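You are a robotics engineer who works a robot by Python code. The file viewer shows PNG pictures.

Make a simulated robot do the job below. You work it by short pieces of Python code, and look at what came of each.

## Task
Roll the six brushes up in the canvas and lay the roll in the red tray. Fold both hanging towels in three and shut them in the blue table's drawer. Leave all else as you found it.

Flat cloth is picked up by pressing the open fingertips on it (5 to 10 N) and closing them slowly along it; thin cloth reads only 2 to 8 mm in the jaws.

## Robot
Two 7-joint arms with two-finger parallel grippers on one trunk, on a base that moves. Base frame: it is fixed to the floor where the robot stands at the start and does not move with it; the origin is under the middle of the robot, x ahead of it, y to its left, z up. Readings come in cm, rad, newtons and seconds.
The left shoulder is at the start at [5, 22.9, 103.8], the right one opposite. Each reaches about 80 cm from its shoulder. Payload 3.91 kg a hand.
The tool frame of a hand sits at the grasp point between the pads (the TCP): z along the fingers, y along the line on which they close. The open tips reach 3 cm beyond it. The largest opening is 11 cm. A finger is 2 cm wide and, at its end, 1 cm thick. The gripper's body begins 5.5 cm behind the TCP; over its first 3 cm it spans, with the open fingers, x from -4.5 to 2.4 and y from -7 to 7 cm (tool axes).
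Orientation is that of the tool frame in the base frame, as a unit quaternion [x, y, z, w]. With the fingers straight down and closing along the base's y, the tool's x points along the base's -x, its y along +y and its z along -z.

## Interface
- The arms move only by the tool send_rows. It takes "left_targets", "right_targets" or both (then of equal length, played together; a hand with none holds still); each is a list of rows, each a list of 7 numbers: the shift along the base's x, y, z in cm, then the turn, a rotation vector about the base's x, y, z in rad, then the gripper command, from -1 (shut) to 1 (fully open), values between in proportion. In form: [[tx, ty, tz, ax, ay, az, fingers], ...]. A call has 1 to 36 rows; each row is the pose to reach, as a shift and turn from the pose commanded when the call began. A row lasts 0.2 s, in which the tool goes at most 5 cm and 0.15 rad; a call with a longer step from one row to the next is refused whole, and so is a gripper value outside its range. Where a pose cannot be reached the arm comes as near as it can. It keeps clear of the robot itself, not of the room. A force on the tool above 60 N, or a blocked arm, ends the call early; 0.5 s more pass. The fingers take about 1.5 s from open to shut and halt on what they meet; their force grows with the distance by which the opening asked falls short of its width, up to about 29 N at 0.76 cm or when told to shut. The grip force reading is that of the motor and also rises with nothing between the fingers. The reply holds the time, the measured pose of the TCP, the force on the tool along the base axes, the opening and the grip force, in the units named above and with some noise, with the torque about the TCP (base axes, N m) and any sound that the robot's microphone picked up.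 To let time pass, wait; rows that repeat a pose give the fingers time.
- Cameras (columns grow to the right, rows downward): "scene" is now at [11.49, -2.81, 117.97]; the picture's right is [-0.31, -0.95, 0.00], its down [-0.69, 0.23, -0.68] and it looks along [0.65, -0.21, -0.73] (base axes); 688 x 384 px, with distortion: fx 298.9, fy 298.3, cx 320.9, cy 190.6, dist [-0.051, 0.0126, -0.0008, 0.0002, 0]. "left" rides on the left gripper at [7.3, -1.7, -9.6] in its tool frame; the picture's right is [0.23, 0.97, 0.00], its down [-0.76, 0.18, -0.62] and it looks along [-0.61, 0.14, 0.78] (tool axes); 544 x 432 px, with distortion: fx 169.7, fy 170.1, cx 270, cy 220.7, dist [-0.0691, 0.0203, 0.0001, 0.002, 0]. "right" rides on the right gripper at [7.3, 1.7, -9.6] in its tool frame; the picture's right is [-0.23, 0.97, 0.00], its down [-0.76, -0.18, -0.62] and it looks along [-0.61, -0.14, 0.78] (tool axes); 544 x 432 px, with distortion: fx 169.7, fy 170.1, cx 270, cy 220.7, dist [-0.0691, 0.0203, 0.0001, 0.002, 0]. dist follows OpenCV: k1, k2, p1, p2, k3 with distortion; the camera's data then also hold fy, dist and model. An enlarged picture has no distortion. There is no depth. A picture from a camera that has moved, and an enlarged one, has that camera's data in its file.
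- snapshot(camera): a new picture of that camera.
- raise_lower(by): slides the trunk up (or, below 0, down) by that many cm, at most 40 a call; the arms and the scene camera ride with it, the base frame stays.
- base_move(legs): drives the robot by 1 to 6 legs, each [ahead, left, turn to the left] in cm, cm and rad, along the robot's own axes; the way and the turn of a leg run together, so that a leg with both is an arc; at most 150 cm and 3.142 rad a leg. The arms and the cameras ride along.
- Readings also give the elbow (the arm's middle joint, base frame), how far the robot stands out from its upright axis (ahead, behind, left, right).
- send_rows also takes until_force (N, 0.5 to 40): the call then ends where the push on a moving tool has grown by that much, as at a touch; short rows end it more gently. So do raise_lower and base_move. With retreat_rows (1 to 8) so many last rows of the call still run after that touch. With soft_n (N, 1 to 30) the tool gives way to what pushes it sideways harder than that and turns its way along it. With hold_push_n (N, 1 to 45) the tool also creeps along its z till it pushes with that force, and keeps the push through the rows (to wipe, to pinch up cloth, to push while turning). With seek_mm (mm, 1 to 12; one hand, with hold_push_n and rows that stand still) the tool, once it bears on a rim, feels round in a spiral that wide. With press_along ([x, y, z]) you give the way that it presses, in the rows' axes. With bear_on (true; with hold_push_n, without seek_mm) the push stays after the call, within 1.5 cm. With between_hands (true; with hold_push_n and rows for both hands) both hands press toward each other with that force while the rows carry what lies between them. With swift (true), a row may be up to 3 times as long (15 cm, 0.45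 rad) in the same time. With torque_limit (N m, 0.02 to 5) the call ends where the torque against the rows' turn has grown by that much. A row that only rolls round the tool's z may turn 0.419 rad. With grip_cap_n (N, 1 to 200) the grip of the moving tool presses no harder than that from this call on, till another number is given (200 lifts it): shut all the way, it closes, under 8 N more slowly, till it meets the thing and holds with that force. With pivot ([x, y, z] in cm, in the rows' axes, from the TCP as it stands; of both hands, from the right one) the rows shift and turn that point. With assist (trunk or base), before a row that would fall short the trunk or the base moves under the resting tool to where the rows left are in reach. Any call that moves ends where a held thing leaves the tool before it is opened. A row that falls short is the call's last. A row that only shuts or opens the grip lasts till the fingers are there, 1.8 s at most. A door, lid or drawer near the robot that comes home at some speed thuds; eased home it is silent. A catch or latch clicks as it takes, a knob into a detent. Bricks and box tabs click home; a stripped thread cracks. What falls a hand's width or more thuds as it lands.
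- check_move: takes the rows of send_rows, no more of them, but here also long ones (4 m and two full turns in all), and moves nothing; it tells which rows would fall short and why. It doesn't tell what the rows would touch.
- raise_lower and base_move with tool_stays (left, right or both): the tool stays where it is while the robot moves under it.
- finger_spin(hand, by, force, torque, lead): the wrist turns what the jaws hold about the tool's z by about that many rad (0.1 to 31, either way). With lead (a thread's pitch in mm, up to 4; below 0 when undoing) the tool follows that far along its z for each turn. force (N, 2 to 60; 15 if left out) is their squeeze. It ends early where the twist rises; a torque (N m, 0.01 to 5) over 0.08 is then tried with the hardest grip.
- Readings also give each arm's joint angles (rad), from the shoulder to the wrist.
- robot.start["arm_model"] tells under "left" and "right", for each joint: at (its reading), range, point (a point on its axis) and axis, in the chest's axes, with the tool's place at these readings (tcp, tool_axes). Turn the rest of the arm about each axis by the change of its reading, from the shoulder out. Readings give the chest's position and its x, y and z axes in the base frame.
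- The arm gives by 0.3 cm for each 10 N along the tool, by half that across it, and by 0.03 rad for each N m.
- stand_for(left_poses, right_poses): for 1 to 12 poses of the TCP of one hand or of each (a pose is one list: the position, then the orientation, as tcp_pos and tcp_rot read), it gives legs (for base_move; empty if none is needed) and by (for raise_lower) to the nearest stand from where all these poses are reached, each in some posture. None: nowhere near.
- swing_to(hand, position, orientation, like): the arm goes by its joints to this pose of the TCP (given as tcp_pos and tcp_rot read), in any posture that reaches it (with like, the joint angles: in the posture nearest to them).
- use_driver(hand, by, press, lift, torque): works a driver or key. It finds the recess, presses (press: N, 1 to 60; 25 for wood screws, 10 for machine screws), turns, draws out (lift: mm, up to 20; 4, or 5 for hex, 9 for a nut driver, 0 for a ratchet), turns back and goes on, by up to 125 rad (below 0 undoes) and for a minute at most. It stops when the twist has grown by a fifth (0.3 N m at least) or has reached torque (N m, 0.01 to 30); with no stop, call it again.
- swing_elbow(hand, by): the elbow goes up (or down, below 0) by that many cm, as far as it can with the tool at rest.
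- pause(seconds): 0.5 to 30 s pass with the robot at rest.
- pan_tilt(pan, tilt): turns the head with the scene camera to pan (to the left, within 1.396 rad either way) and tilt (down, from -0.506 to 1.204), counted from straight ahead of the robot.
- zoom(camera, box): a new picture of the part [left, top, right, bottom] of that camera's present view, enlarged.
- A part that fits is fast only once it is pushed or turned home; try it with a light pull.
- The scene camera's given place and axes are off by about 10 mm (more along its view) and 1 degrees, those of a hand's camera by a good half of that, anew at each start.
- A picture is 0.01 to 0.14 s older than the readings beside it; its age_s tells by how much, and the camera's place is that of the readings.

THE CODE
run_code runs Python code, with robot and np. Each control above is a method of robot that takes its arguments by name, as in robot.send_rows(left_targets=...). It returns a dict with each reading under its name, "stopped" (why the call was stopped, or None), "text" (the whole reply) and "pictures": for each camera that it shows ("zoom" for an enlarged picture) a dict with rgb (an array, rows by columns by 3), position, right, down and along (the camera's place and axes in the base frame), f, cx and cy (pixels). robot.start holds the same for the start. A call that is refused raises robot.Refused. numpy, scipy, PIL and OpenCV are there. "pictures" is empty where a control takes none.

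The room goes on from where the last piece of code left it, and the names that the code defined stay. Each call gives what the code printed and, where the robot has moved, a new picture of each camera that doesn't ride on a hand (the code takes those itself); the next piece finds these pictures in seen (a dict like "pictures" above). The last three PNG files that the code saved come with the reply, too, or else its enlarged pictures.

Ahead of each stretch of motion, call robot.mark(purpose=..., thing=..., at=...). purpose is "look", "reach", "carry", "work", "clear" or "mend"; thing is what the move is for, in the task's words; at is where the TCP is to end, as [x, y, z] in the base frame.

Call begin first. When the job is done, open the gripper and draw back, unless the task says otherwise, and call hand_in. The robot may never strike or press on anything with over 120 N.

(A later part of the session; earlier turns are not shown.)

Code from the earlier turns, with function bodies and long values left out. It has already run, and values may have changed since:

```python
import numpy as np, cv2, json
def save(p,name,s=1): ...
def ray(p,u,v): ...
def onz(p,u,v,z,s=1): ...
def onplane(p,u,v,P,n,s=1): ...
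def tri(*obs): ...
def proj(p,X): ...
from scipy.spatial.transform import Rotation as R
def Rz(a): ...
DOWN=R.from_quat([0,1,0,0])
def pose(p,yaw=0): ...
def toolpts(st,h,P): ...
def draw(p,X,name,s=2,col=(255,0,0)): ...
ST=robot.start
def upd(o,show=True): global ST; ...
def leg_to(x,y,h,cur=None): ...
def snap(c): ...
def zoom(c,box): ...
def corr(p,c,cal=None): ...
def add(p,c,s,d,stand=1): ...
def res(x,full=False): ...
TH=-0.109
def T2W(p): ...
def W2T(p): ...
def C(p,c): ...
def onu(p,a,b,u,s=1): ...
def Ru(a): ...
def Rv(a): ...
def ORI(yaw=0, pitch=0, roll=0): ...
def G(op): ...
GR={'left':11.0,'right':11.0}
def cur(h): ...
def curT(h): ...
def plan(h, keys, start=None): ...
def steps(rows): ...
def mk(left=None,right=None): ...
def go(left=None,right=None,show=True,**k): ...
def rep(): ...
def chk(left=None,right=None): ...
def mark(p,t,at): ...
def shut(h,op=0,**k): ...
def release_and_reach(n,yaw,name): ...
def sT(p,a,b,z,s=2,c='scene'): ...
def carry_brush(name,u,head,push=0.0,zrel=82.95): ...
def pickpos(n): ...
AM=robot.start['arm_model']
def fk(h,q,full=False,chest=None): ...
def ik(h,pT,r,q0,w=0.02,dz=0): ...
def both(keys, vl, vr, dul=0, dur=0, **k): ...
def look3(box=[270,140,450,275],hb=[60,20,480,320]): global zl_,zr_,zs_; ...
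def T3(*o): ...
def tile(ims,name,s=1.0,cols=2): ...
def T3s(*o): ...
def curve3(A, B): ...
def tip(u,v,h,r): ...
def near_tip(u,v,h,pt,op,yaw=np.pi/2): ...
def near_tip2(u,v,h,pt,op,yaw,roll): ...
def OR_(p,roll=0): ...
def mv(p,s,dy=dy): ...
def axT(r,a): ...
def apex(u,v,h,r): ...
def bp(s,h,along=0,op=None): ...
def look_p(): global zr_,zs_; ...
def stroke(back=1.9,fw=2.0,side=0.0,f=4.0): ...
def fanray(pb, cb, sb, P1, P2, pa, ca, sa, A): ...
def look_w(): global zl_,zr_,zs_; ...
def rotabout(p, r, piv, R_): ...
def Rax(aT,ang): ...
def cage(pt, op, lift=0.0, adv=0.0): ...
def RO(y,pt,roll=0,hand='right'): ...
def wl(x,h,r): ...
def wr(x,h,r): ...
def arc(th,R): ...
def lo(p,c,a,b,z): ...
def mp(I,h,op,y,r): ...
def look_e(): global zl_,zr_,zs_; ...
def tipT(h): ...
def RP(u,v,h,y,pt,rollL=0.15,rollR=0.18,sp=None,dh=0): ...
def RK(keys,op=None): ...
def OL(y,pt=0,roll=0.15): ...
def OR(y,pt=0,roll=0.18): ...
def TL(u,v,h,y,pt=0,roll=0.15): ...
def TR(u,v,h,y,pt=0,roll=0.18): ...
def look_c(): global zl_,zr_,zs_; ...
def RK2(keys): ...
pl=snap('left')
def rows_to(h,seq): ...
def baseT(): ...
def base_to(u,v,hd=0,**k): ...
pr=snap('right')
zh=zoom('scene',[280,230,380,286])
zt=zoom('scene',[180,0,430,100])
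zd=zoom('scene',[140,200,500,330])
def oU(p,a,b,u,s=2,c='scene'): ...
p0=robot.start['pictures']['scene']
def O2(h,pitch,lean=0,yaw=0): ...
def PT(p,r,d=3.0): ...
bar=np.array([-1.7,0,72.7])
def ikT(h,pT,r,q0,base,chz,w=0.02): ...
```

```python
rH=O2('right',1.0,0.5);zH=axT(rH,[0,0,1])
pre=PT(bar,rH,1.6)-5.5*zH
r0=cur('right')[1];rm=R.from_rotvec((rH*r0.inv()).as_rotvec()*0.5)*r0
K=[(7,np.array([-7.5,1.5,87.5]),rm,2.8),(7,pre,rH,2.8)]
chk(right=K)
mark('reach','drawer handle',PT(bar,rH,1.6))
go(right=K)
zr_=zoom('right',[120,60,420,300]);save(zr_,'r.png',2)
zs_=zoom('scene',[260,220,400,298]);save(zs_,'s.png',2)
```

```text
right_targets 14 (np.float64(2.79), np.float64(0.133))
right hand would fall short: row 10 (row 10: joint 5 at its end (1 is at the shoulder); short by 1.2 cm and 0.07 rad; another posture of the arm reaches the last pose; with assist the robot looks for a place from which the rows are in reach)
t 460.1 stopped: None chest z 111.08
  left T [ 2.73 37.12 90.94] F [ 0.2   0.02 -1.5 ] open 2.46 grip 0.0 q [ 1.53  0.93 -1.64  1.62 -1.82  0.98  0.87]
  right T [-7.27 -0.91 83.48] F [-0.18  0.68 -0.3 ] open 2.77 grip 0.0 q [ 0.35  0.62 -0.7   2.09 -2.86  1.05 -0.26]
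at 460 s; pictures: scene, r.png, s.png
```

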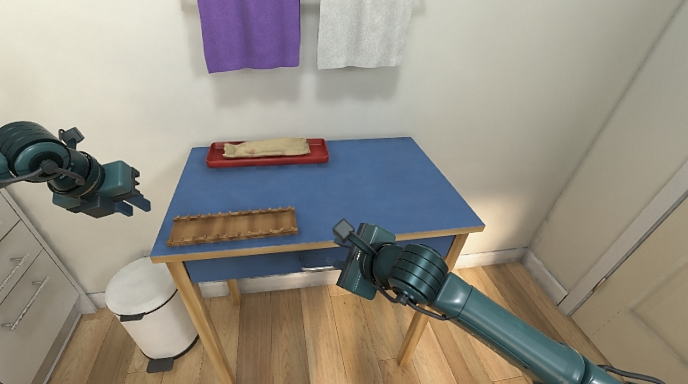

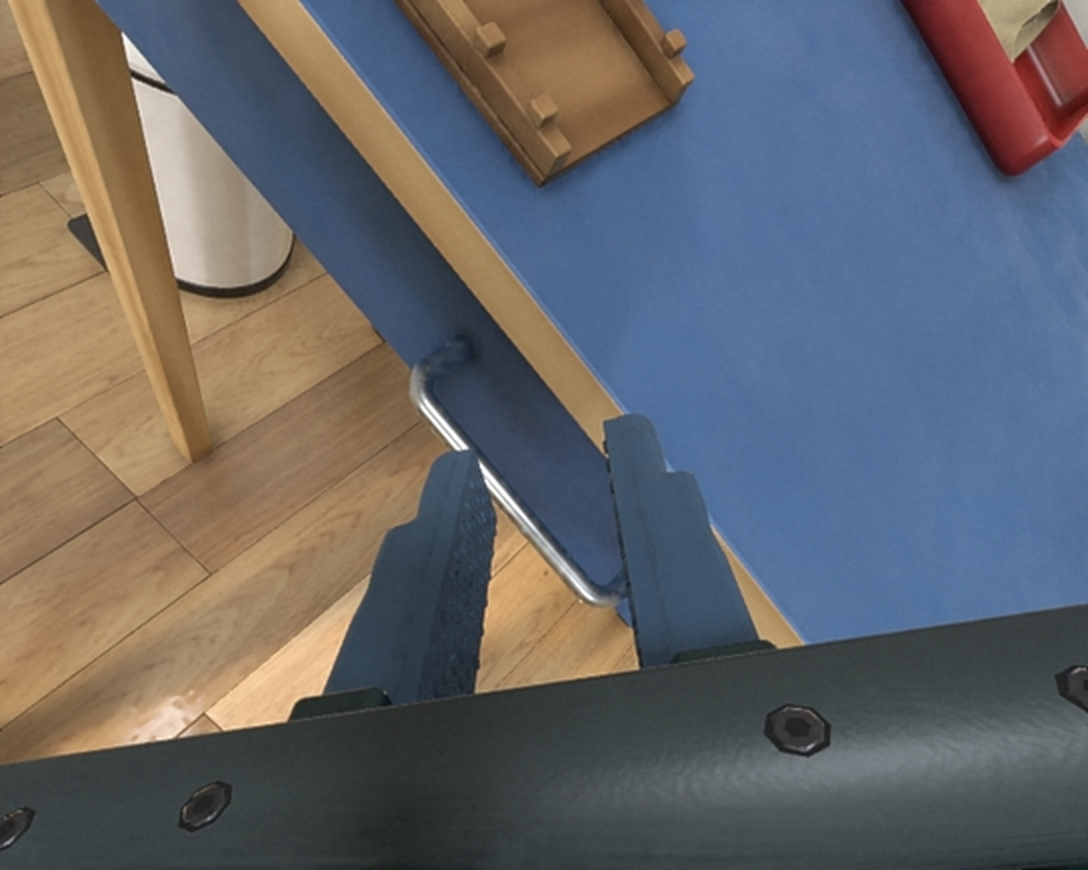

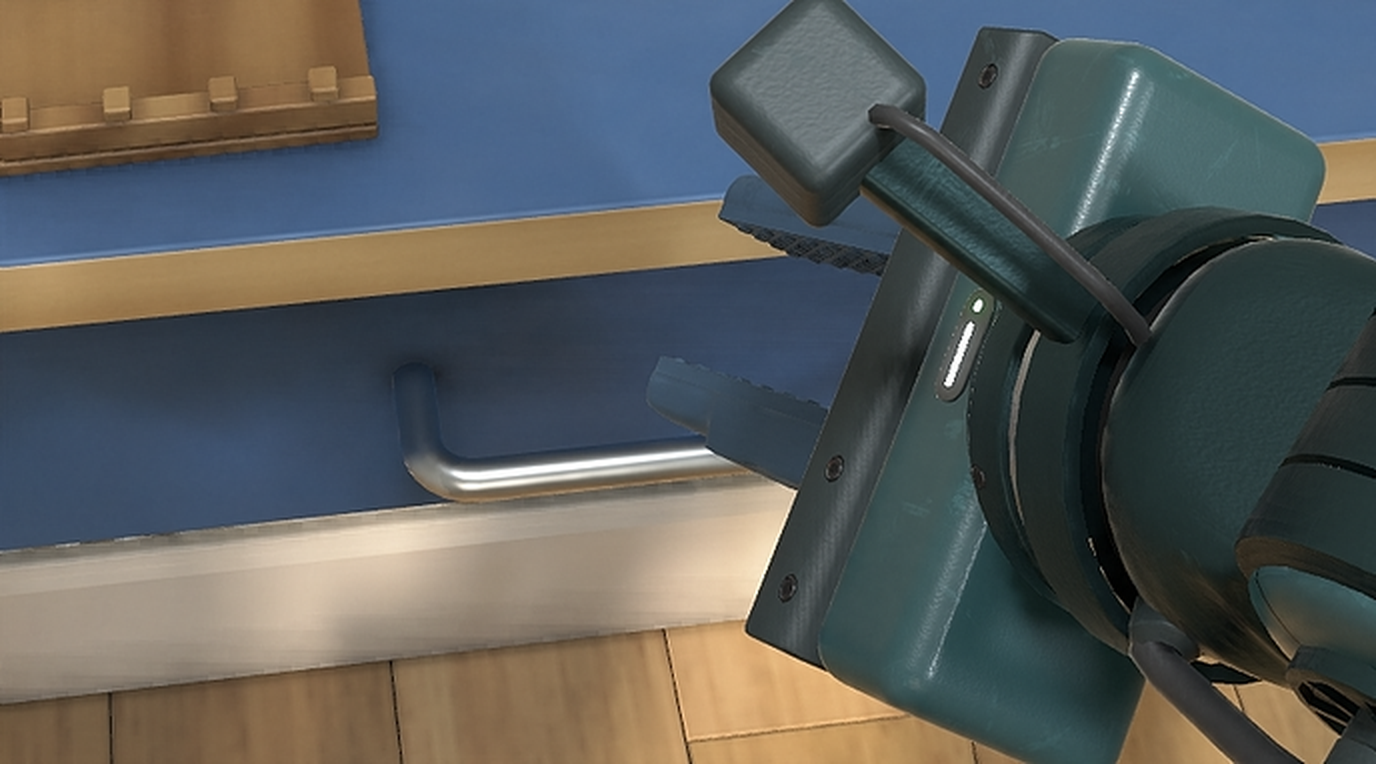

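```python
print(ST['text'].split('\n')[-3:])
print('post L',T3((zr_,'right',460,350),(zs_,'scene',413,385)),T3((zr_,'right',460,350),(zh,'scene',305,400)))
print('bend L',T3((zr_,'right',423,388),(zh,'scene',330,522)))
print('bend R',T3((zr_,'right',605,596),(zh,'scene',1012,458)))
print('rack corner',T3((zr_,'right',541,185),(zs_,'scene',378,137)))
print(axT(cur('right')[1],[0,0,1]),axT(cur('right')[1],[0,1,0]),ST['right_elbow'])
for pt,ln in[(0.85,0.55),(0.9,0.6),(0.95,0.6),(1.0,0.65),(1.0,0.5),(0.9,0.7)]:
    r=O2('right',pt,ln);p=PT(bar,r,1.6)
    K=[(4,p-5*axT(r,[0,0,1]),r,2.8),(3,p,r,2.8),(12,p-[26,0,0],r,2.8)]
    print(pt,ln,robot.check_move(**mk(right=K))['text'][:200])
```

```text
['chest position: [-3.81, -0.74, 111.08]', 'chest axes: [[0.9946, -0.1042, -0.0001], [0.1042, 0.9946, -0.0001], [0.0001, 0.0001, 1.0]]', 'head pan, tilt: [-0.152, 0.658]']
post L (array([ 1.97,  5.82, 71.57]), 0.2) (array([ 1.89,  5.79, 71.71]), 0.21)
bend L (array([-0.35,  5.56, 71.24]), 0.23)
bend R (array([-0.62, -5.98, 71.72]), 0.06)
rack corner (array([ 2.87,  6.53, 79.24]), 0.12)
[ 0.74  0.32 -0.6 ] [ 0.67 -0.47  0.57] [7.21, -42.0, 87.11]
0.85 0.55 every row is in reach
0.9 0.6 every row is in reach
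0.95 0.6 every row is in reach
1.0 0.65 every row is in reach
1.0 0.5 every row is in reach
0.9 0.7 every row is in reach
at 460 s; pictures: scene
```

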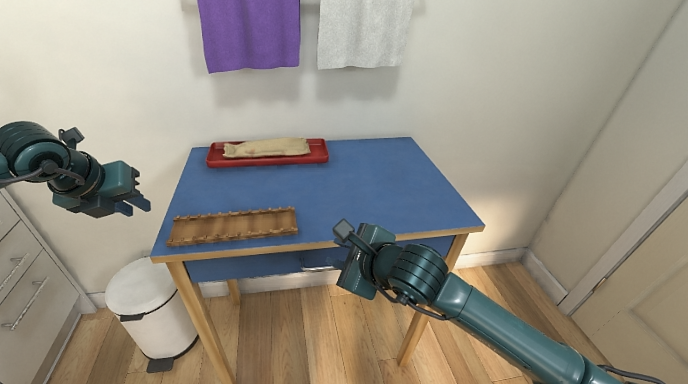

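```python
bar=np.array([-1.15,0,71.8]);rH=O2('right',0.97,0.55);zH=axT(rH,[0,0,1]);pH=PT(bar,rH,1.6)
K=[(4,pH-5.5*zH+[0,0,0.3],rH,2.8),(2,pH-3.3*zH,rH,2.8)]
mark('reach','drawer handle',pH)
go(right=K)
zr2=zoom('right',[180,110,360,254]);save(zr2,'r.png',2)
```

```text
t 462.3 stopped: None chest z 111.12
  left T [ 2.72 37.11 90.97] F [ 0.24 -0.38 -1.6 ] open 2.46 grip 0.0 q [ 1.53  0.93 -1.64  1.62 -1.82  0.98  0.87]
  right T [-4.51 -2.64 74.16] F [-0.54  0.34 -0.2 ] open 2.77 grip 0.1 q [ 0.37  0.72 -0.87  1.71 -2.64  0.37 -0.96]
at 462 s; pictures: scene, r.png
```

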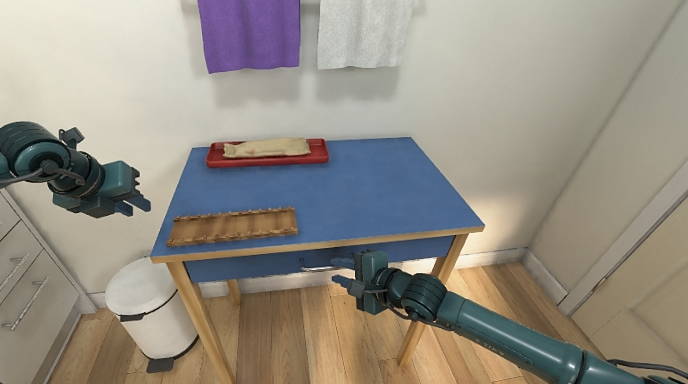

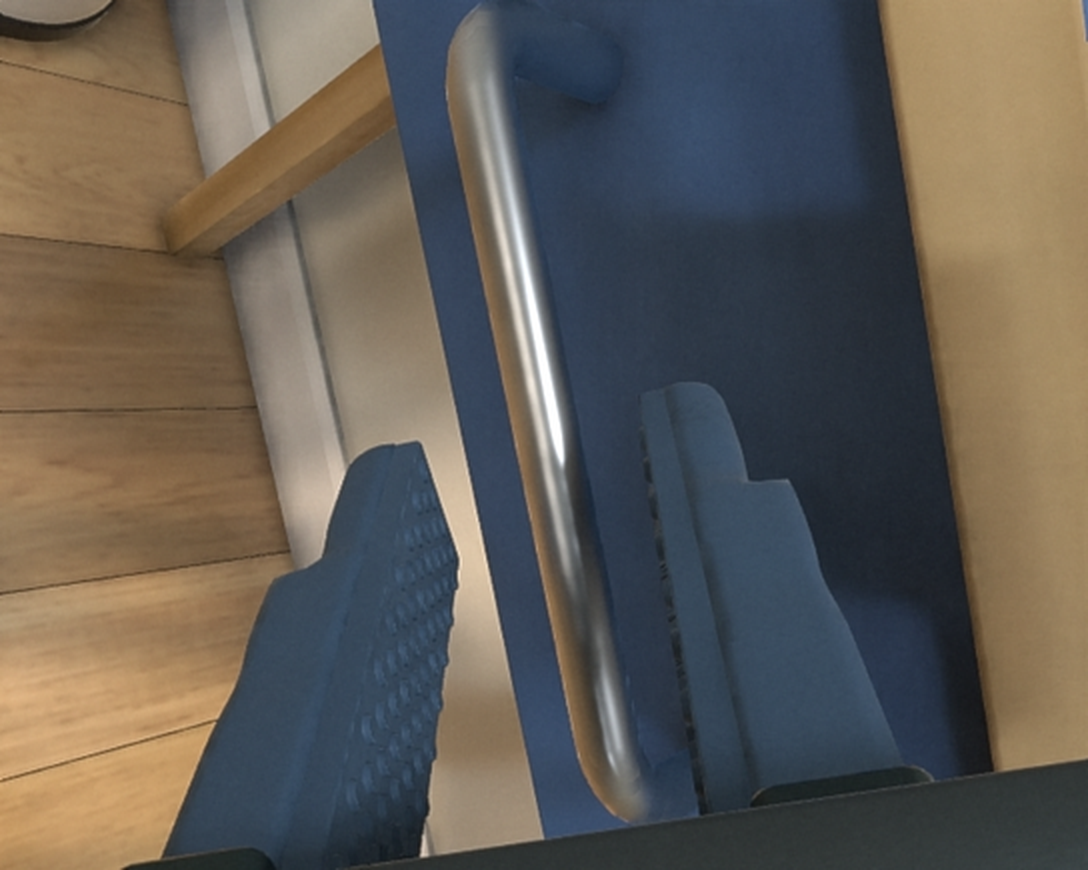

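```python
print('post L',T3((zr_,'right',460,350),(zr2,'right',590,62)),T3((zh,'scene',305,400),(zr2,'right',590,62)))
# bar axis = meeting line of the planes through each camera and the bar's image
def planeof(p,c,A,B):
    q=C(p,c);o,d1=ray(q,(A[0]+.5)/2-.5,(A[1]+.5)/2-.5);o,d2=ray(q,(B[0]+.5)/2-.5,(B[1]+.5)/2-.5);n=np.cross(d1,d2);n/=np.linalg.norm(n);return Rz(-TH).apply(n),W2T(o)
PL=[planeof(zr2,'right',(495,170),(603,700)),planeof(zr_,'right',(436,414),(575,578)),planeof(zh,'scene',(420,532),(940,478))]
for idx in[(0,1),(0,2),(0,1,2)]:
    A=np.array([PL[i][0][[0,2]] for i in idx]);b=np.array([PL[i][0]@PL[i][1] for i in idx]);print(idx,np.linalg.lstsq(A,b,rcond=None)[0])
PL=[planeof(zr2,'right',(377,20),(538,830)),planeof(zr_,'right',(130,45),(405,360)),planeof(zh,'scene',(10,603),(1280,466))]
A=np.array([p[0][[0,2]] for p in PL]);b=np.array([p[0]@p[1] for p in PL]);print('front bottom',np.linalg.lstsq(A,b,rcond=None)[0])
PL=[planeof(zr2,'right',(879,10),(993,760)),planeof(zr_,'right',(243,5),(600,445)),planeof(zh,'scene',(10,300),(1370,170))]
A=np.array([p[0][[0,2]] for p in PL]);b=np.array([p[0]@p[1] for p in PL]);print('top lower edge',np.linalg.lstsq(A,b,rcond=None)[0])
```

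```text
post L (array([ 1.52,  5.69, 71.87]), 0.05) (array([ 2.09,  5.93, 71.6 ]), 0.13)
(0, 1) [-1.13 71.71]
(0, 2) [-0.45 71.16]
(0, 1, 2) [-1.05 71.72]
front bottom [ 2.63 66.27]
top lower edge [ 0.24 76.97]
at 462 s; pictures: none, as the robot has not moved
```

```python
bar=np.array([-1.1,0,71.72]);pH=PT(bar,rH,1.65)
go(right=[(3,pH,rH,2.6)],show=False)
shut('right',grip_cap_n=200);rep()
mark('work','drawer',pH-[23.5,0,0])
go(right=[(2,pH-[1.5,0,0],None,0),(7,pH-[17,0,0],None,0)],soft_n=8)
zs_=zoom('scene',[130,200,520,384]);save(zs_,'s.png',2)
```

```text
t 464.1 stopped: None chest z 111.12
  left T [ 2.73 37.1  90.97] F [ 0.23 -0.28 -1.6 ] open 2.46 grip 0.0 q [ 1.53  0.93 -1.64  1.62 -1.82  0.98  0.87]
  right T [-2.16 -0.84 72.7 ] F [ 2.51 -0.83  2.6 ] open 0.97 grip 28.9 q [ 0.46  0.64 -0.94  1.58 -2.59  0.35 -1.  ]
t 466.4 stopped: None chest z 111.12
  left T [ 2.72 37.14 90.97] F [ 0.22 -0.18 -1.5 ] open 2.46 grip 0.0 q [ 1.53  0.93 -1.64  1.62 -1.82  0.98  0.87]
  right T [-19.22  -0.58  72.83] F [2.73 5.43 6.4 ] open 0.97 grip 28.6 q [-0.27  0.62 -0.53  2.08 -2.88  0.45 -1.11]
at 466 s; pictures: scene, s.png
```

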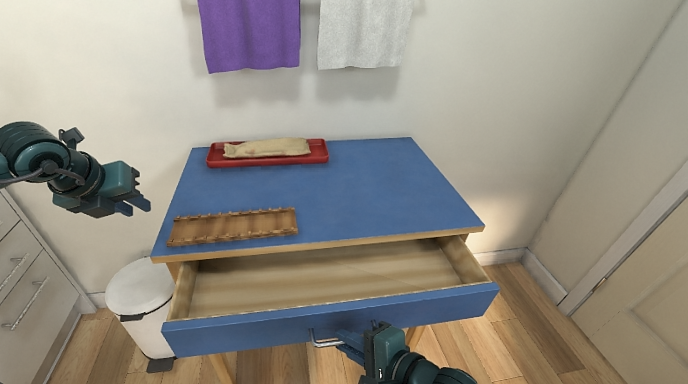

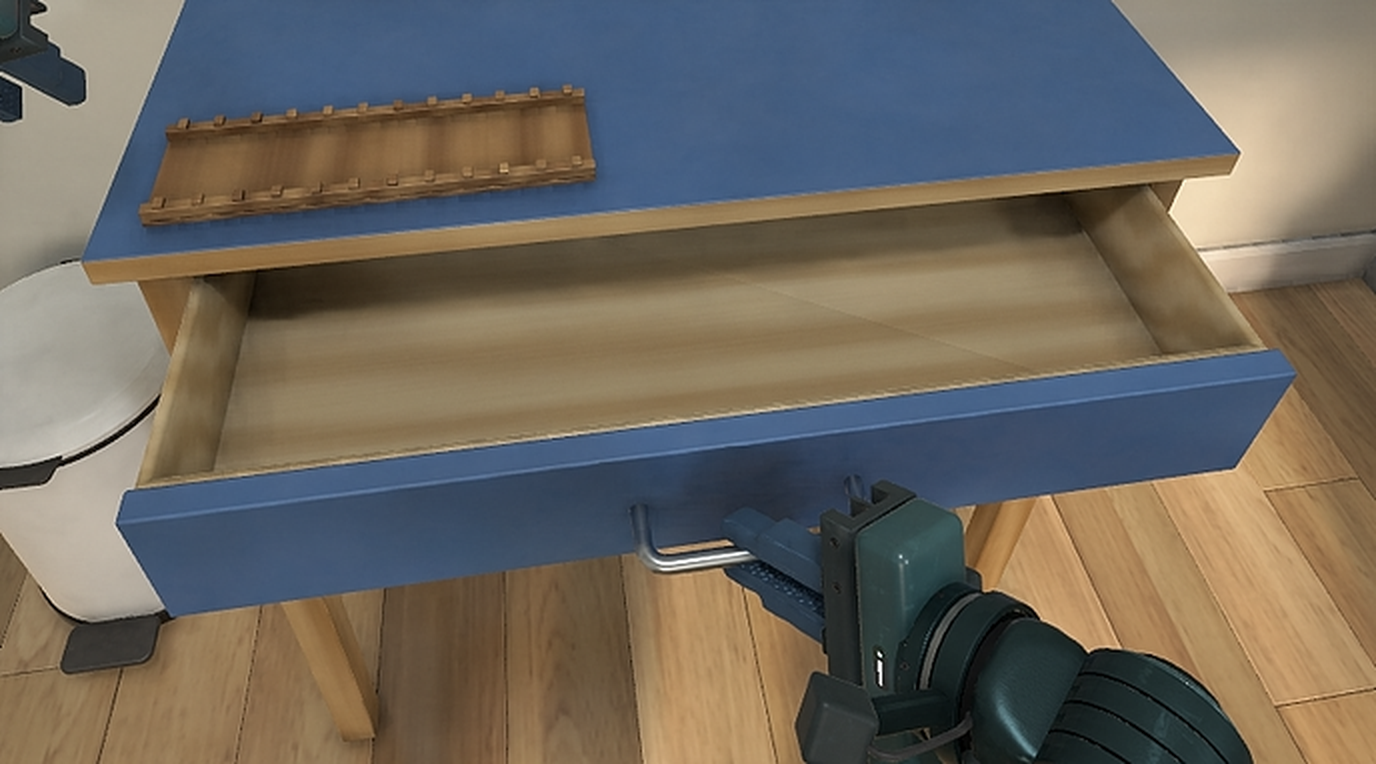

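```python
uf=1.8-17.06
print('front top',oU(zs_,117,524,uf),oU(zs_,1296,376,uf),'bottom',oU(zs_,171,615,uf),oU(zs_,1235,469,uf))
for nm,(a,b) in dict(fl=(124,492),fr=(1280,350),il=(153,480),ir=(1250,345),sl=(203,280),sr=(1140,187)).items(): print(nm,sT(zs_,a,b,76.7),sT(zs_,a,b,75.5))
for z in(67.5,68.5,69.5): print(z,sT(zs_,214,470,z),sT(zs_,252,290,z),sT(zs_,1160,353,z),sT(zs_,1070,200,z))
p=curT('right')
for d in(3,6.5,9):
    print(d,robot.check_move(**mk(right=[(6,p-[d,0,0],None,0)]))['text'][:250])
print(ST['right_elbow'],ST['text'].split('\n')[-8:])
```

```text
front top [-15.26  31.03  77.71] [-15.26 -31.06  77.59] bottom [-15.26  31.08  68.07] [-15.26 -31.15  67.86]
fl [-13.04  31.58  76.7 ] [-12.31  32.11  75.5 ]
fr [-13.03 -31.97  76.7 ] [-12.3  -32.97  75.5 ]
il [-12.58  30.32  76.7 ] [-11.84  30.82  75.5 ]
ir [-12.47 -30.41  76.7 ] [-11.73 -31.38  75.5 ]
sl [ 0.18 30.54 76.7 ] [ 1.23 31.04 75.5 ]
sr [  0.35 -30.51  76.7 ] [  1.4  -31.47  75.5 ]
67.5 [-6.74 30.71 67.5 ] [ 6.85 30.82 67.5 ] [ -6.57 -31.2   67.5 ] [  7.76 -31.56  67.5 ]
68.5 [-7.36 30.35 68.5 ] [ 6.   30.46 68.5 ] [ -7.19 -30.5   68.5 ] [  6.9  -30.86  68.5 ]
69.5 [-7.98 29.99 69.5 ] [ 5.15 30.1  69.5 ] [ -7.82 -29.81  69.5 ] [  6.03 -30.16  69.5 ]
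3 every row is in reach
6.5 every row is in reach
9 every row is in reach
[-8.1, -40.72, 85.8] ['right_elbow: [-8.1, -40.72, 85.8]', "right joints allow a turn about the tool's z of: [2.094, -1.745]", 'trunk travel left (down, up): [-33.1, 17.2]', 'robot x, y, heading: [-3.81, -0.8, -0.107]', 'stands out: [62.0, 30.0, 53.0, 47.0]', 'chest position: [-3.84, -0.71, 111.12]', 'chest axes: [[0.9946, -0.1042, 0.0002], [0.1042, 0.9946, -0.0005], [-0.0002, 0.0005, 1.0]]', 'head pan, tilt: [-0.152, 0.658]']
at 466 s; pictures: scene
```

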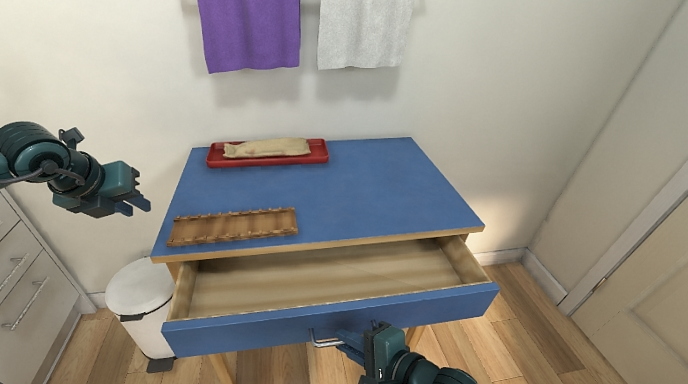

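```python
p=curT('right')
go(right=[(6,p-[7.0,0.15,0.05],None,0)],until_force=14)
print(24.0 if 0 else pH[0]-curT('right')[0])
```

```text
t 469.6 stopped: None chest z 111.08
  left T [ 2.68 37.21 90.95] F [ 0.12 -0.19 -1.5 ] open 2.46 grip 0.0 q [ 1.54  0.93 -1.64  1.62 -1.82  0.99  0.87]
  right T [-26.29  -0.46  72.93] F [ 1.92 12.78  8.7 ] open 0.97 grip 28.7 q [-0.61  0.47 -0.33  2.2  -2.71  0.42 -1.53]
24.025375682542762
at 470 s; pictures: scene
```

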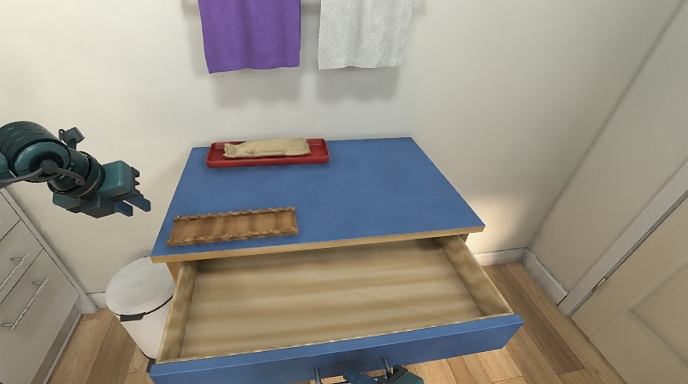

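```python
p=curT('right');r=cur('right')[1]
K=[(2,p+[0,0.2,0.05],r,2.8),(3,p-4.2*zH+[0,0.2,0],r,3.0),(4,np.array([-25,-8,86]),O2('right',1.05,0.55),4.0)]
chk(right=K)
def OO(h,pitch,lean=0,yaw=0):
    s=1 if h=='left' else -1
    return Rz(yaw)*Rv(-pitch)*Ru(-s*lean)*Rz(TH-s*np.pi/2)*DOWN   # cameras outward
for h,v in(('left',21.0),('right',0.8)):
    r=OO(h,2.2,0.15);q,e,P=ikT(h,PT([13,v,110],r),r,[1.2,0.5,-1.5,1.2,-1.2,-0.9,1.0],baseT()[0],111.1)
    print(h,q.round(2),e,P[3].round(0),P[5].round(0))
```

```text
right_targets 9 (np.float64(4.41), np.float64(0.021))
right hand would fall short: row 8, 9 (row 8: joint 4 at its end (1 is at the shoulder); short by 0.7 cm and 0.0 rad; the last pose is in reach with the trunk moved by 5.0 cm; with assist the robot looks for a place from which the rows are in reach)
left [ 1.24  0.48 -1.5   1.39 -1.16 -1.02  0.58] 0.0 [-24.  47. 102.] [-5. 24. 97.]
right [ 1.23  0.5  -1.5   1.41 -1.16 -1.03  0.58] 0.0 [-24. -25. 102.] [-5. -2. 97.]
at 470 s; pictures: scene
```

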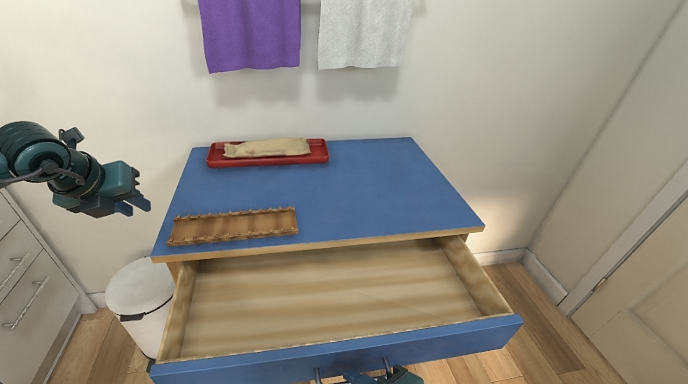

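```python
p=curT('right');r=cur('right')[1]
K=[(2,p+[0,0.2,0.05],r,2.8),(3,p-4.0*zH+[0,0.2,0],r,3.0),(2,np.array([-27.5,-3.5,81]),O2('right',1.02,0.55),3.5),(4,np.array([-16,-5,89]),O2('right',1.2,0.55),4.0)]
t=robot.check_move(**mk(right=K))['text'];print(t)
if t.startswith('every'):
    mark('clear','drawer handle',K[-1][1])
    go(right=K)
```

```text
every row is in reach
t 472.3 stopped: None chest z 111.05
  left T [ 2.71 37.09 90.97] F [ 0.14 -0.39 -1.7 ] open 2.46 grip 0.1 q [ 1.54  0.93 -1.64  1.62 -1.82  0.99  0.87]
  right T [-16.11  -5.49  88.52] F [-0.64  0.33 -0.3 ] open 3.83 grip 0.1 q [-0.31  0.48 -0.07  2.4  -2.48  0.74 -1.54]
at 472 s; pictures: scene
```

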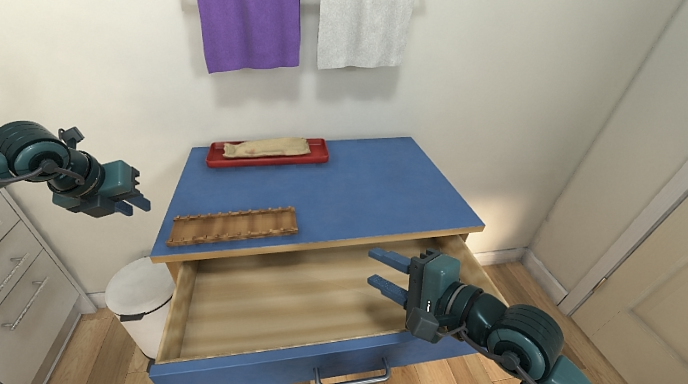

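```python
WP={}
for h,v in(('left',21.0),('right',0.8)):
    r=OO(h,2.2,0.15);pT=PT([13,v,110],r);q,e,P=ikT(h,pT,r,[1.2,0.5,-1.5,1.2,-1.2,-0.9,1.0],baseT()[0],111.05)
    WP[h]=(pT,r,q);q0=np.array(ST[h+'_joint angles'])
    for s in np.linspace(0,1,7):
        qq=q0+(q-q0)*s;P=fk(h,qq,full=True);pw,rr=fk(h,qq)
        pts=[W2T(pw+rr.apply(x)) for x in([0,0,3],[0,7,-5.5],[0,-7,-5.5],[9.5,0,-9.6])]
        print(h,round(s,2),'elbow',P[3].round(0),'wrist',P[5].round(0),'tip',pts[0].round(0),'lowest',round(min(x[2] for x in pts),1))
```

```text
left 0.0 elbow [-31.  57. 110.] wrist [ -6.  40. 107.] tip [ 4. 37. 88.] lowest 88.4
left 0.17 elbow [-29.  56. 109.] wrist [ -6.  38. 106.] tip [ 7. 28. 91.] lowest 90.6
left 0.33 elbow [-28.  54. 108.] wrist [ -5.  35. 104.] tip [ 9. 21. 95.] lowest 93.7
left 0.5 elbow [-27.  53. 106.] wrist [ -5.  32. 102.] tip [ 11.  17. 100.] lowest 95.3
left 0.67 elbow [-26.  51. 105.] wrist [ -4.  30. 101.] tip [ 12.  16. 105.] lowest 97.3
left 0.83 elbow [-25.  49. 103.] wrist [-4. 27. 99.] tip [ 13.  17. 109.] lowest 98.9
left 1.0 elbow [-24.  47. 102.] wrist [-5. 24. 97.] tip [ 13.  21. 110.] lowest 99.4
right 0.0 elbow [-57. -26.  84.] wrist [-31. -15.  95.] tip [-14.  -4.  88.] lowest 83.8
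right 0.17 elbow [-50. -26.  83.] wrist [-26. -11.  94.] tip [-10.   4.  93.] lowest 88.2
right 0.33 elbow [-43. -26.  84.] wrist [-22.  -7.  93.] tip [-7.  9. 98.] lowest 94.3
right 0.5 elbow [-37. -25.  87.] wrist [-18.  -3.  93.] tip [ -3.  11. 102.] lowest 97.4
right 0.67 elbow [-31. -25.  91.] wrist [-14.  -1.  94.] tip [  2.  11. 104.] lowest 96.2
right 0.83 elbow [-27. -25.  96.] wrist [-9. -1. 95.] tip [  8.   8. 106.] lowest 96.3
right 1.0 elbow [-24. -25. 102.] wrist [-5. -2. 97.] tip [ 13.   1. 110.] lowest 99.4
at 472 s; pictures: none, as the robot has not moved
```

```python
def swing(h,pT,r,q):
    o=robot.swing_to(hand=h,position=[float(x) for x in T2W(pT)],orientation=[float(x) for x in r.as_quat()],like=[float(x) for x in q]);upd(o,False);return o
mark('reach','purple towel',WP['right'][0]);swing('right',*WP['right'])
mark('reach','purple towel',WP['left'][0]);swing('left',*WP['left'])
rep()
pl=snap('left');pr=snap('right');save(pl,'l.png',2);save(pr,'r.png',2)
```

```text
Traceback (most recent call last):
  File "code192", line 4, in <module>
    mark('reach','purple towel',WP['left'][0]);swing('left',*WP['left'])
                                               ~~~~~^^^^^^^^^^^^^^^^^^^^
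  File "code192", line 2, in swing
    o=robot.swing_to(hand=h,position=[float(x) for x in T2W(pT)],orientation=[float(x) for x in r.as_quat()],like=[float(x) for x in q]);upd(o,False);return o
Refused: it found no way there; nothing moved
at 476 s; pictures: scene
```

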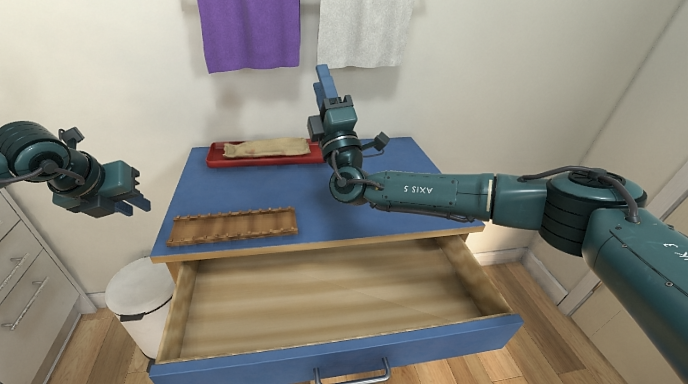

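```python
rep()
h='left';r=OO(h,2.2,0.15)
for v in(25,29):
    pT=PT([13,v,110],r);q,e,P=ikT(h,pT,r,[1.2,0.5,-1.5,1.2,-1.2,-0.9,1.0],baseT()[0],ST['chest position'][2])
    try:
        mark('reach','purple towel',pT);swing(h,pT,r,q);print('ok',v);break
    except robot.Refused as ex: print(v,ex)
rep()
pl=snap('left');pr=snap('right');save(pl,'l.png',2);save(pr,'r.png',2)
```

```text
t 476.2 stopped: None chest z 111.08
  left T [ 2.72 37.1  90.96] F [-0.06 -0.41 -1.8 ] open 2.46 grip 0.1 q [ 1.54  0.93 -1.64  1.62 -1.82  0.99  0.87]
  right T [ 10.6    0.29 108.29] F [-0.39  0.76  0.  ] open 3.83 grip 0.0 q [ 1.36  0.5  -1.7   1.41 -1.04 -1.14  0.62]
25 it found no way there; nothing moved
29 it found no way there; nothing moved
t 476.2 stopped: None chest z 111.08
  left T [ 2.72 37.1  90.96] F [-0.06 -0.41 -1.8 ] open 2.46 grip 0.1 q [ 1.54  0.93 -1.64  1.62 -1.82  0.99  0.87]
  right T [ 10.6    0.29 108.29] F [-0.39  0.76  0.  ] open 3.83 grip 0.0 q [ 1.36  0.5  -1.7   1.41 -1.04 -1.14  0.62]
at 476 s; pictures: scene, l.png, r.png
```

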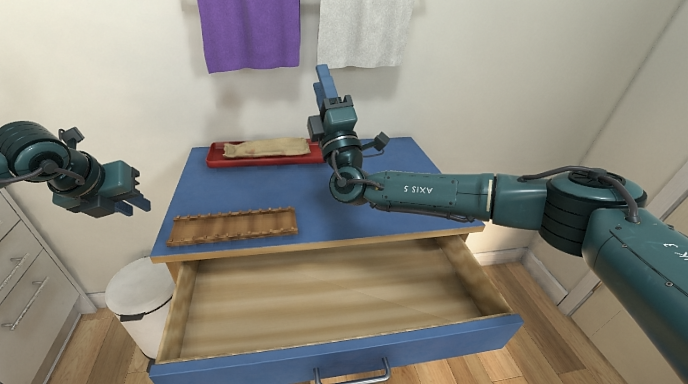

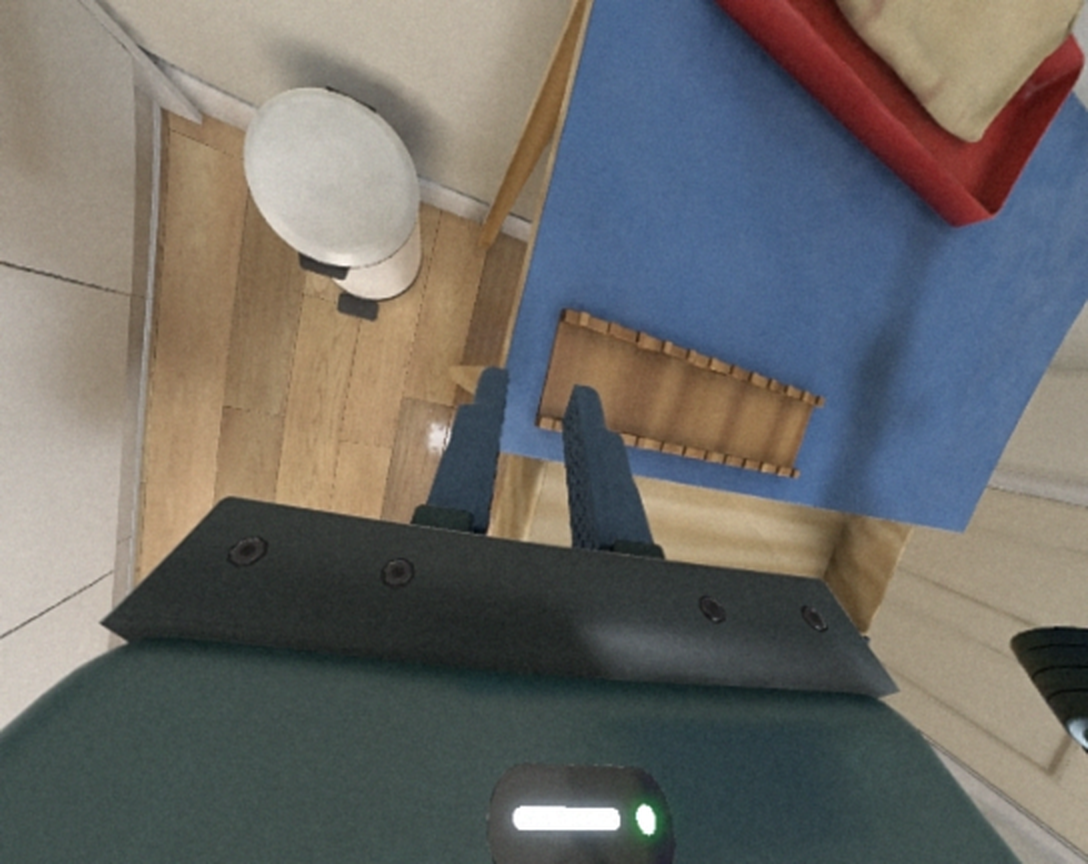

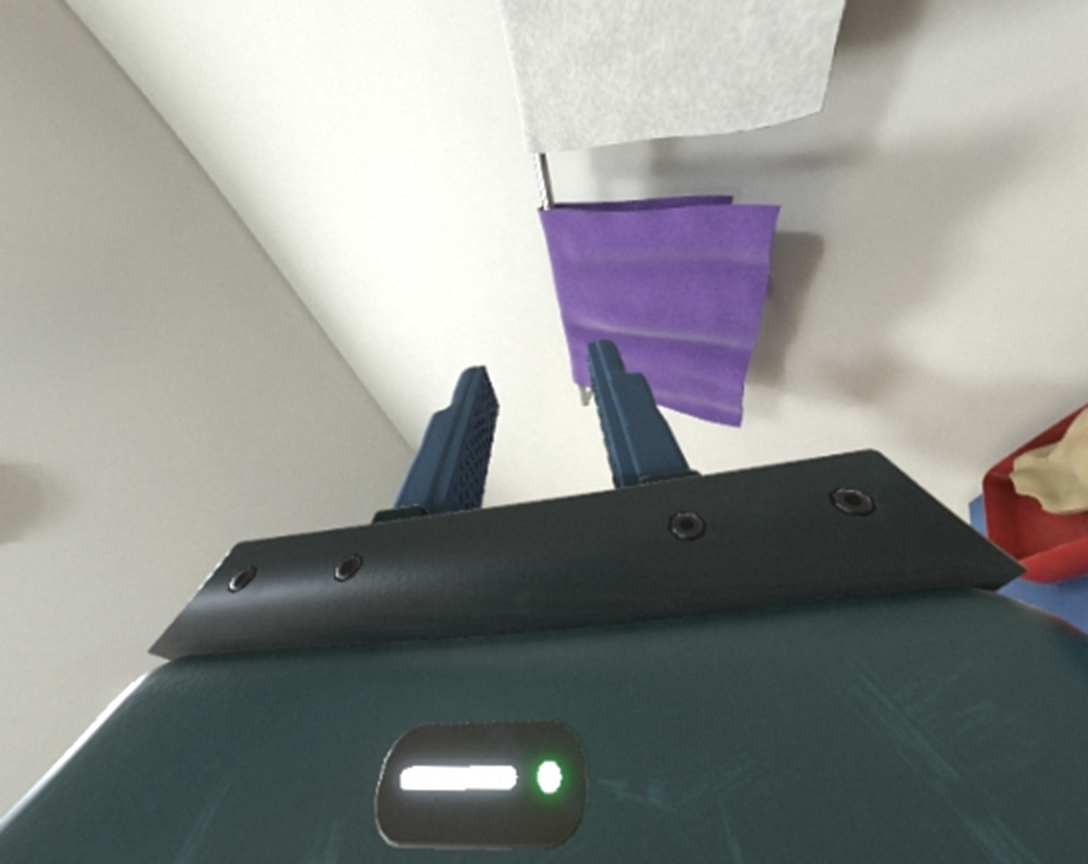

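```python
def jpath(h,q1,n,g0,g1,q0=None,smax=1.0):
    q0=np.array(ST[h+'_joint angles']) if q0 is None else q0
    p0,r0=cur(h);pf,rf=fk(h,q0);rows=[]
    for k in range(1,n+1):
        s=k/n;s=smax*(0.75*s+0.25*(3*s*s-2*s**3));p,r=fk(h,q0+(q1-q0)*s)
        rows.append([*map(float,p-pf),*map(float,(r*rf.inv()).as_rotvec()),G(g0+(g1-g0)*k/n)])
    return rows
h='left';r=OO(h,2.2,0.15);pT=PT([13,22,110],r);q,e,P=ikT(h,pT,r,[1.36,0.5,-1.7,1.4,-1.04,-1.14,0.62],baseT()[0],ST['chest position'][2]);print(q,e)
rows=jpath('left',q,19,2.46,3.9);print(steps(rows));print(robot.check_move(left_targets=rows)['text'])
print(AM['left']['range'],AM['right']['range'])
```

```text
[ 1.37  0.51 -1.7   1.41 -1.06 -1.12  0.65] 0.0
(np.float64(2.43), np.float64(0.119))
every row is in reach
[[-1.15192, 2.96706], [-0.40143, 2.56563], [-2.56563, 2.56563], [0.03491, 2.51327], [-2.86234, 2.86234], [-2.00713, 2.00713], [-3.00197, 3.00197]] [[-1.15192, 2.96706], [-0.40143, 2.56563], [-2.56563, 2.56563], [0.03491, 2.51327], [-2.86234, 2.86234], [-2.00713, 2.00713], [-3.00197, 3.00197]]
at 476 s; pictures: scene
```

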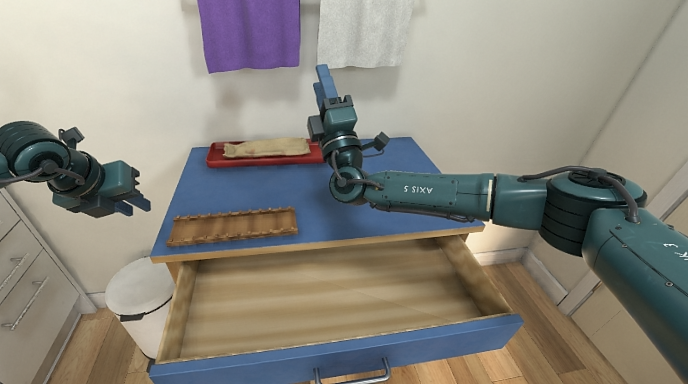

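```python
mark('reach','purple towel',pT)
o=robot.send_rows(left_targets=jpath('left',q,6,2.46,3.9,smax=0.33));upd(o,False);GR['left']=3.9;rep()
try:
    swing('left',pT,r,q);print('swung')
except robot.Refused as ex: print(ex)
rep()
```

```text
t 478.0 stopped: None chest z 111.19
  left T [ 7.12 23.38 95.87] F [ 0.68 -1.64 -3.4 ] open 3.96 grip 0.0 q [ 1.33  0.79 -1.45  1.55 -1.67  0.4   0.79]
  right T [ 10.6    0.31 108.27] F [-0.47  0.65 -0.1 ] open 3.83 grip 0.0 q [ 1.36  0.5  -1.7   1.41 -1.04 -1.14  0.63]
it found no way there; nothing moved
t 478.0 stopped: None chest z 111.19
  left T [ 7.12 23.38 95.87] F [ 0.68 -1.64 -3.4 ] open 3.96 grip 0.0 q [ 1.33  0.79 -1.45  1.55 -1.67  0.4   0.79]
  right T [ 10.6    0.31 108.27] F [-0.47  0.65 -0.1 ] open 3.83 grip 0.0 q [ 1.36  0.5  -1.7   1.41 -1.04 -1.14  0.63]
at 478 s; pictures: scene
```

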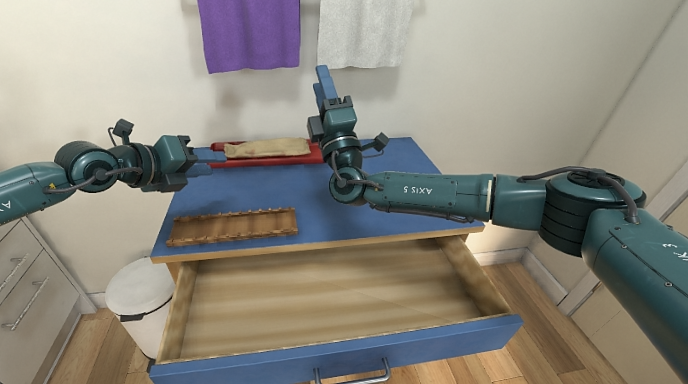

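```python
q,e,P=ikT('left',pT,r,[1.3,0.5,-1.55,1.4,-1.15,-1.05,0.6],baseT()[0],ST['chest position'][2])
rows=jpath('left',q,13,3.9,3.9);print(steps(rows));t=robot.check_move(left_targets=rows)['text'];print(t)
if t.startswith('every'):
    o=robot.send_rows(left_targets=rows);upd(o,False);rep()
pl=snap('left');pr=snap('right');save(pl,'l.png',2);save(pr,'r.png',2)
```

```text
(np.float64(1.71), np.float64(0.116))
every row is in reach
t 481.6 stopped: None chest z 111.08
  left T [ 10.66  22.43 108.28] F [-0.54 -0.56 -4.1 ] open 3.96 grip 0.0 q [ 0.91  0.41 -0.97  1.41 -1.47 -0.7   0.49]
  right T [ 10.6    0.3  108.27] F [-0.66  0.53  0.1 ] open 3.83 grip 0.0 q [ 1.36  0.5  -1.7   1.41 -1.04 -1.14  0.62]
at 482 s; pictures: scene, l.png, r.png
```

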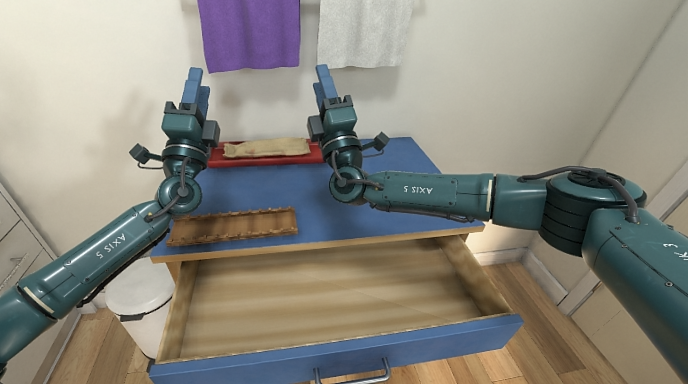

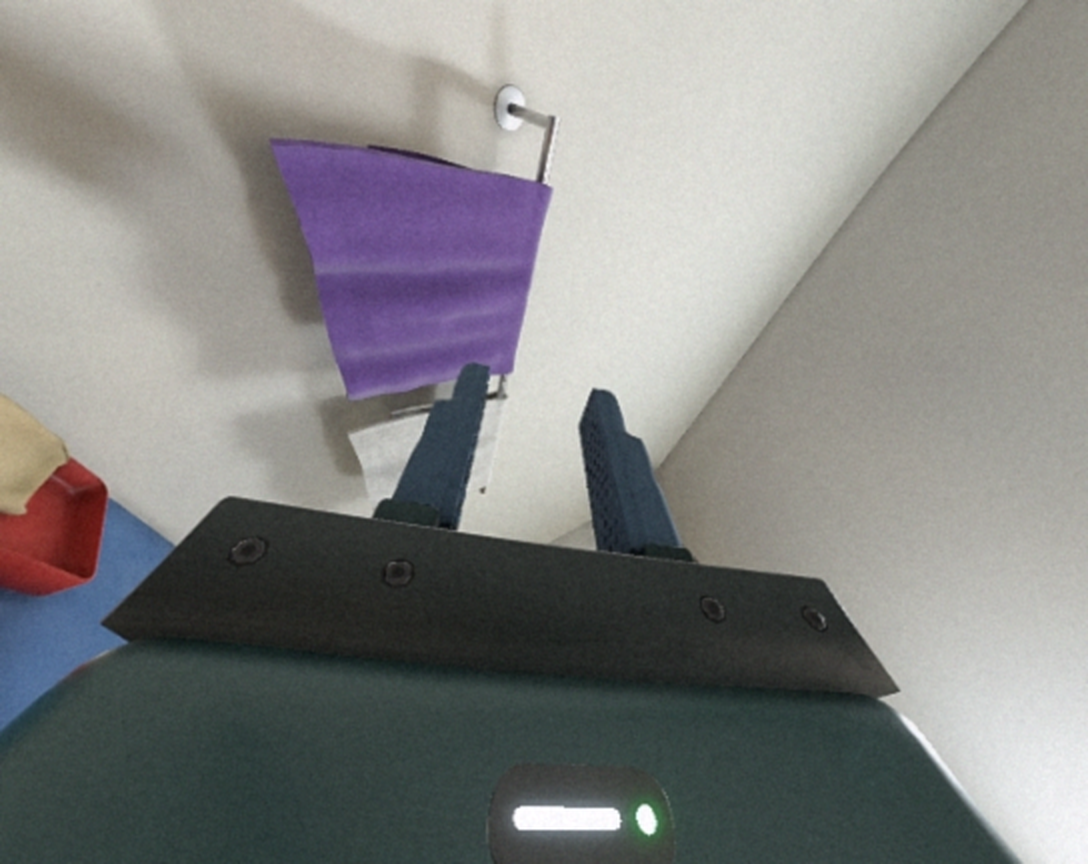

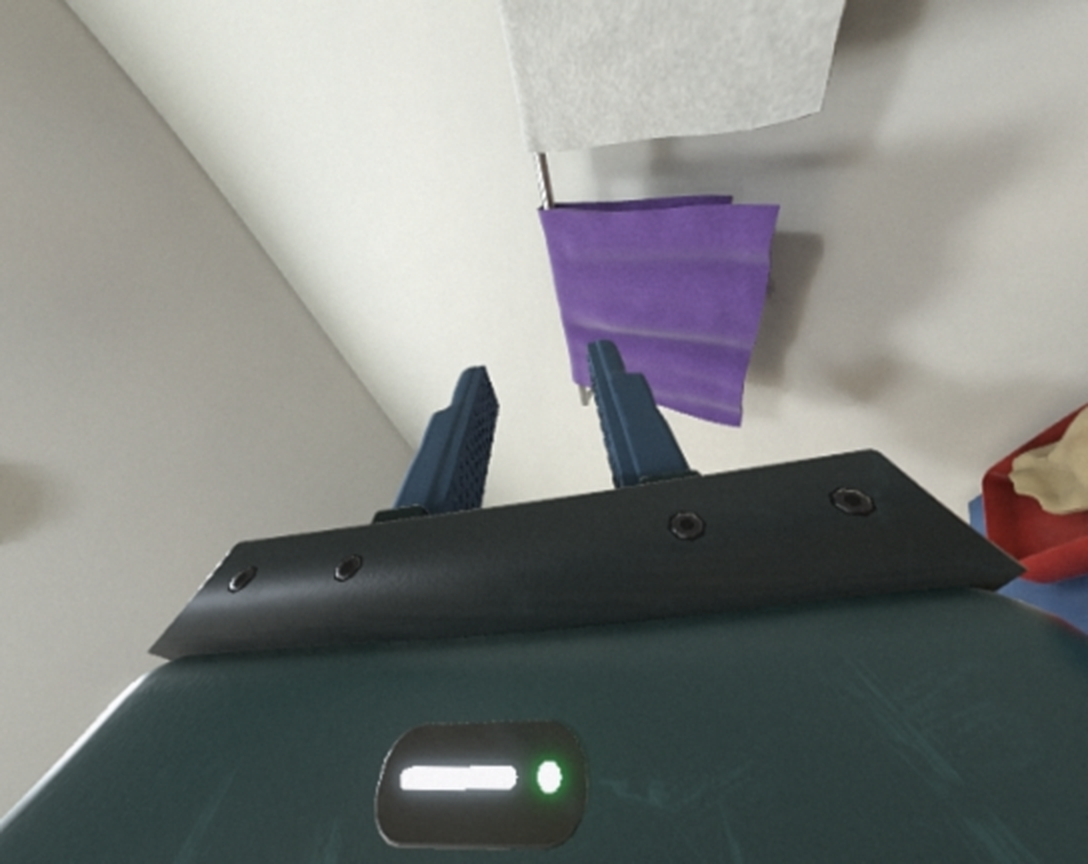

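```python
print(W2T(np.array(ST['left_elbow'])),W2T(np.array(ST['right_elbow'])))
zl_=zoom('left',[120,40,330,208]);save(zl_,'l.png',2)
zr_=zoom('right',[230,50,440,218]);save(zr_,'r.png',2)
zs_=zoom('scene',[180,0,430,100]);save(zs_,'s.png',2)
```

```text
[-27.29  44.61  94.01] [-23.1  -24.95 104.99]
at 482 s; pictures: l.png, r.png, s.png
```

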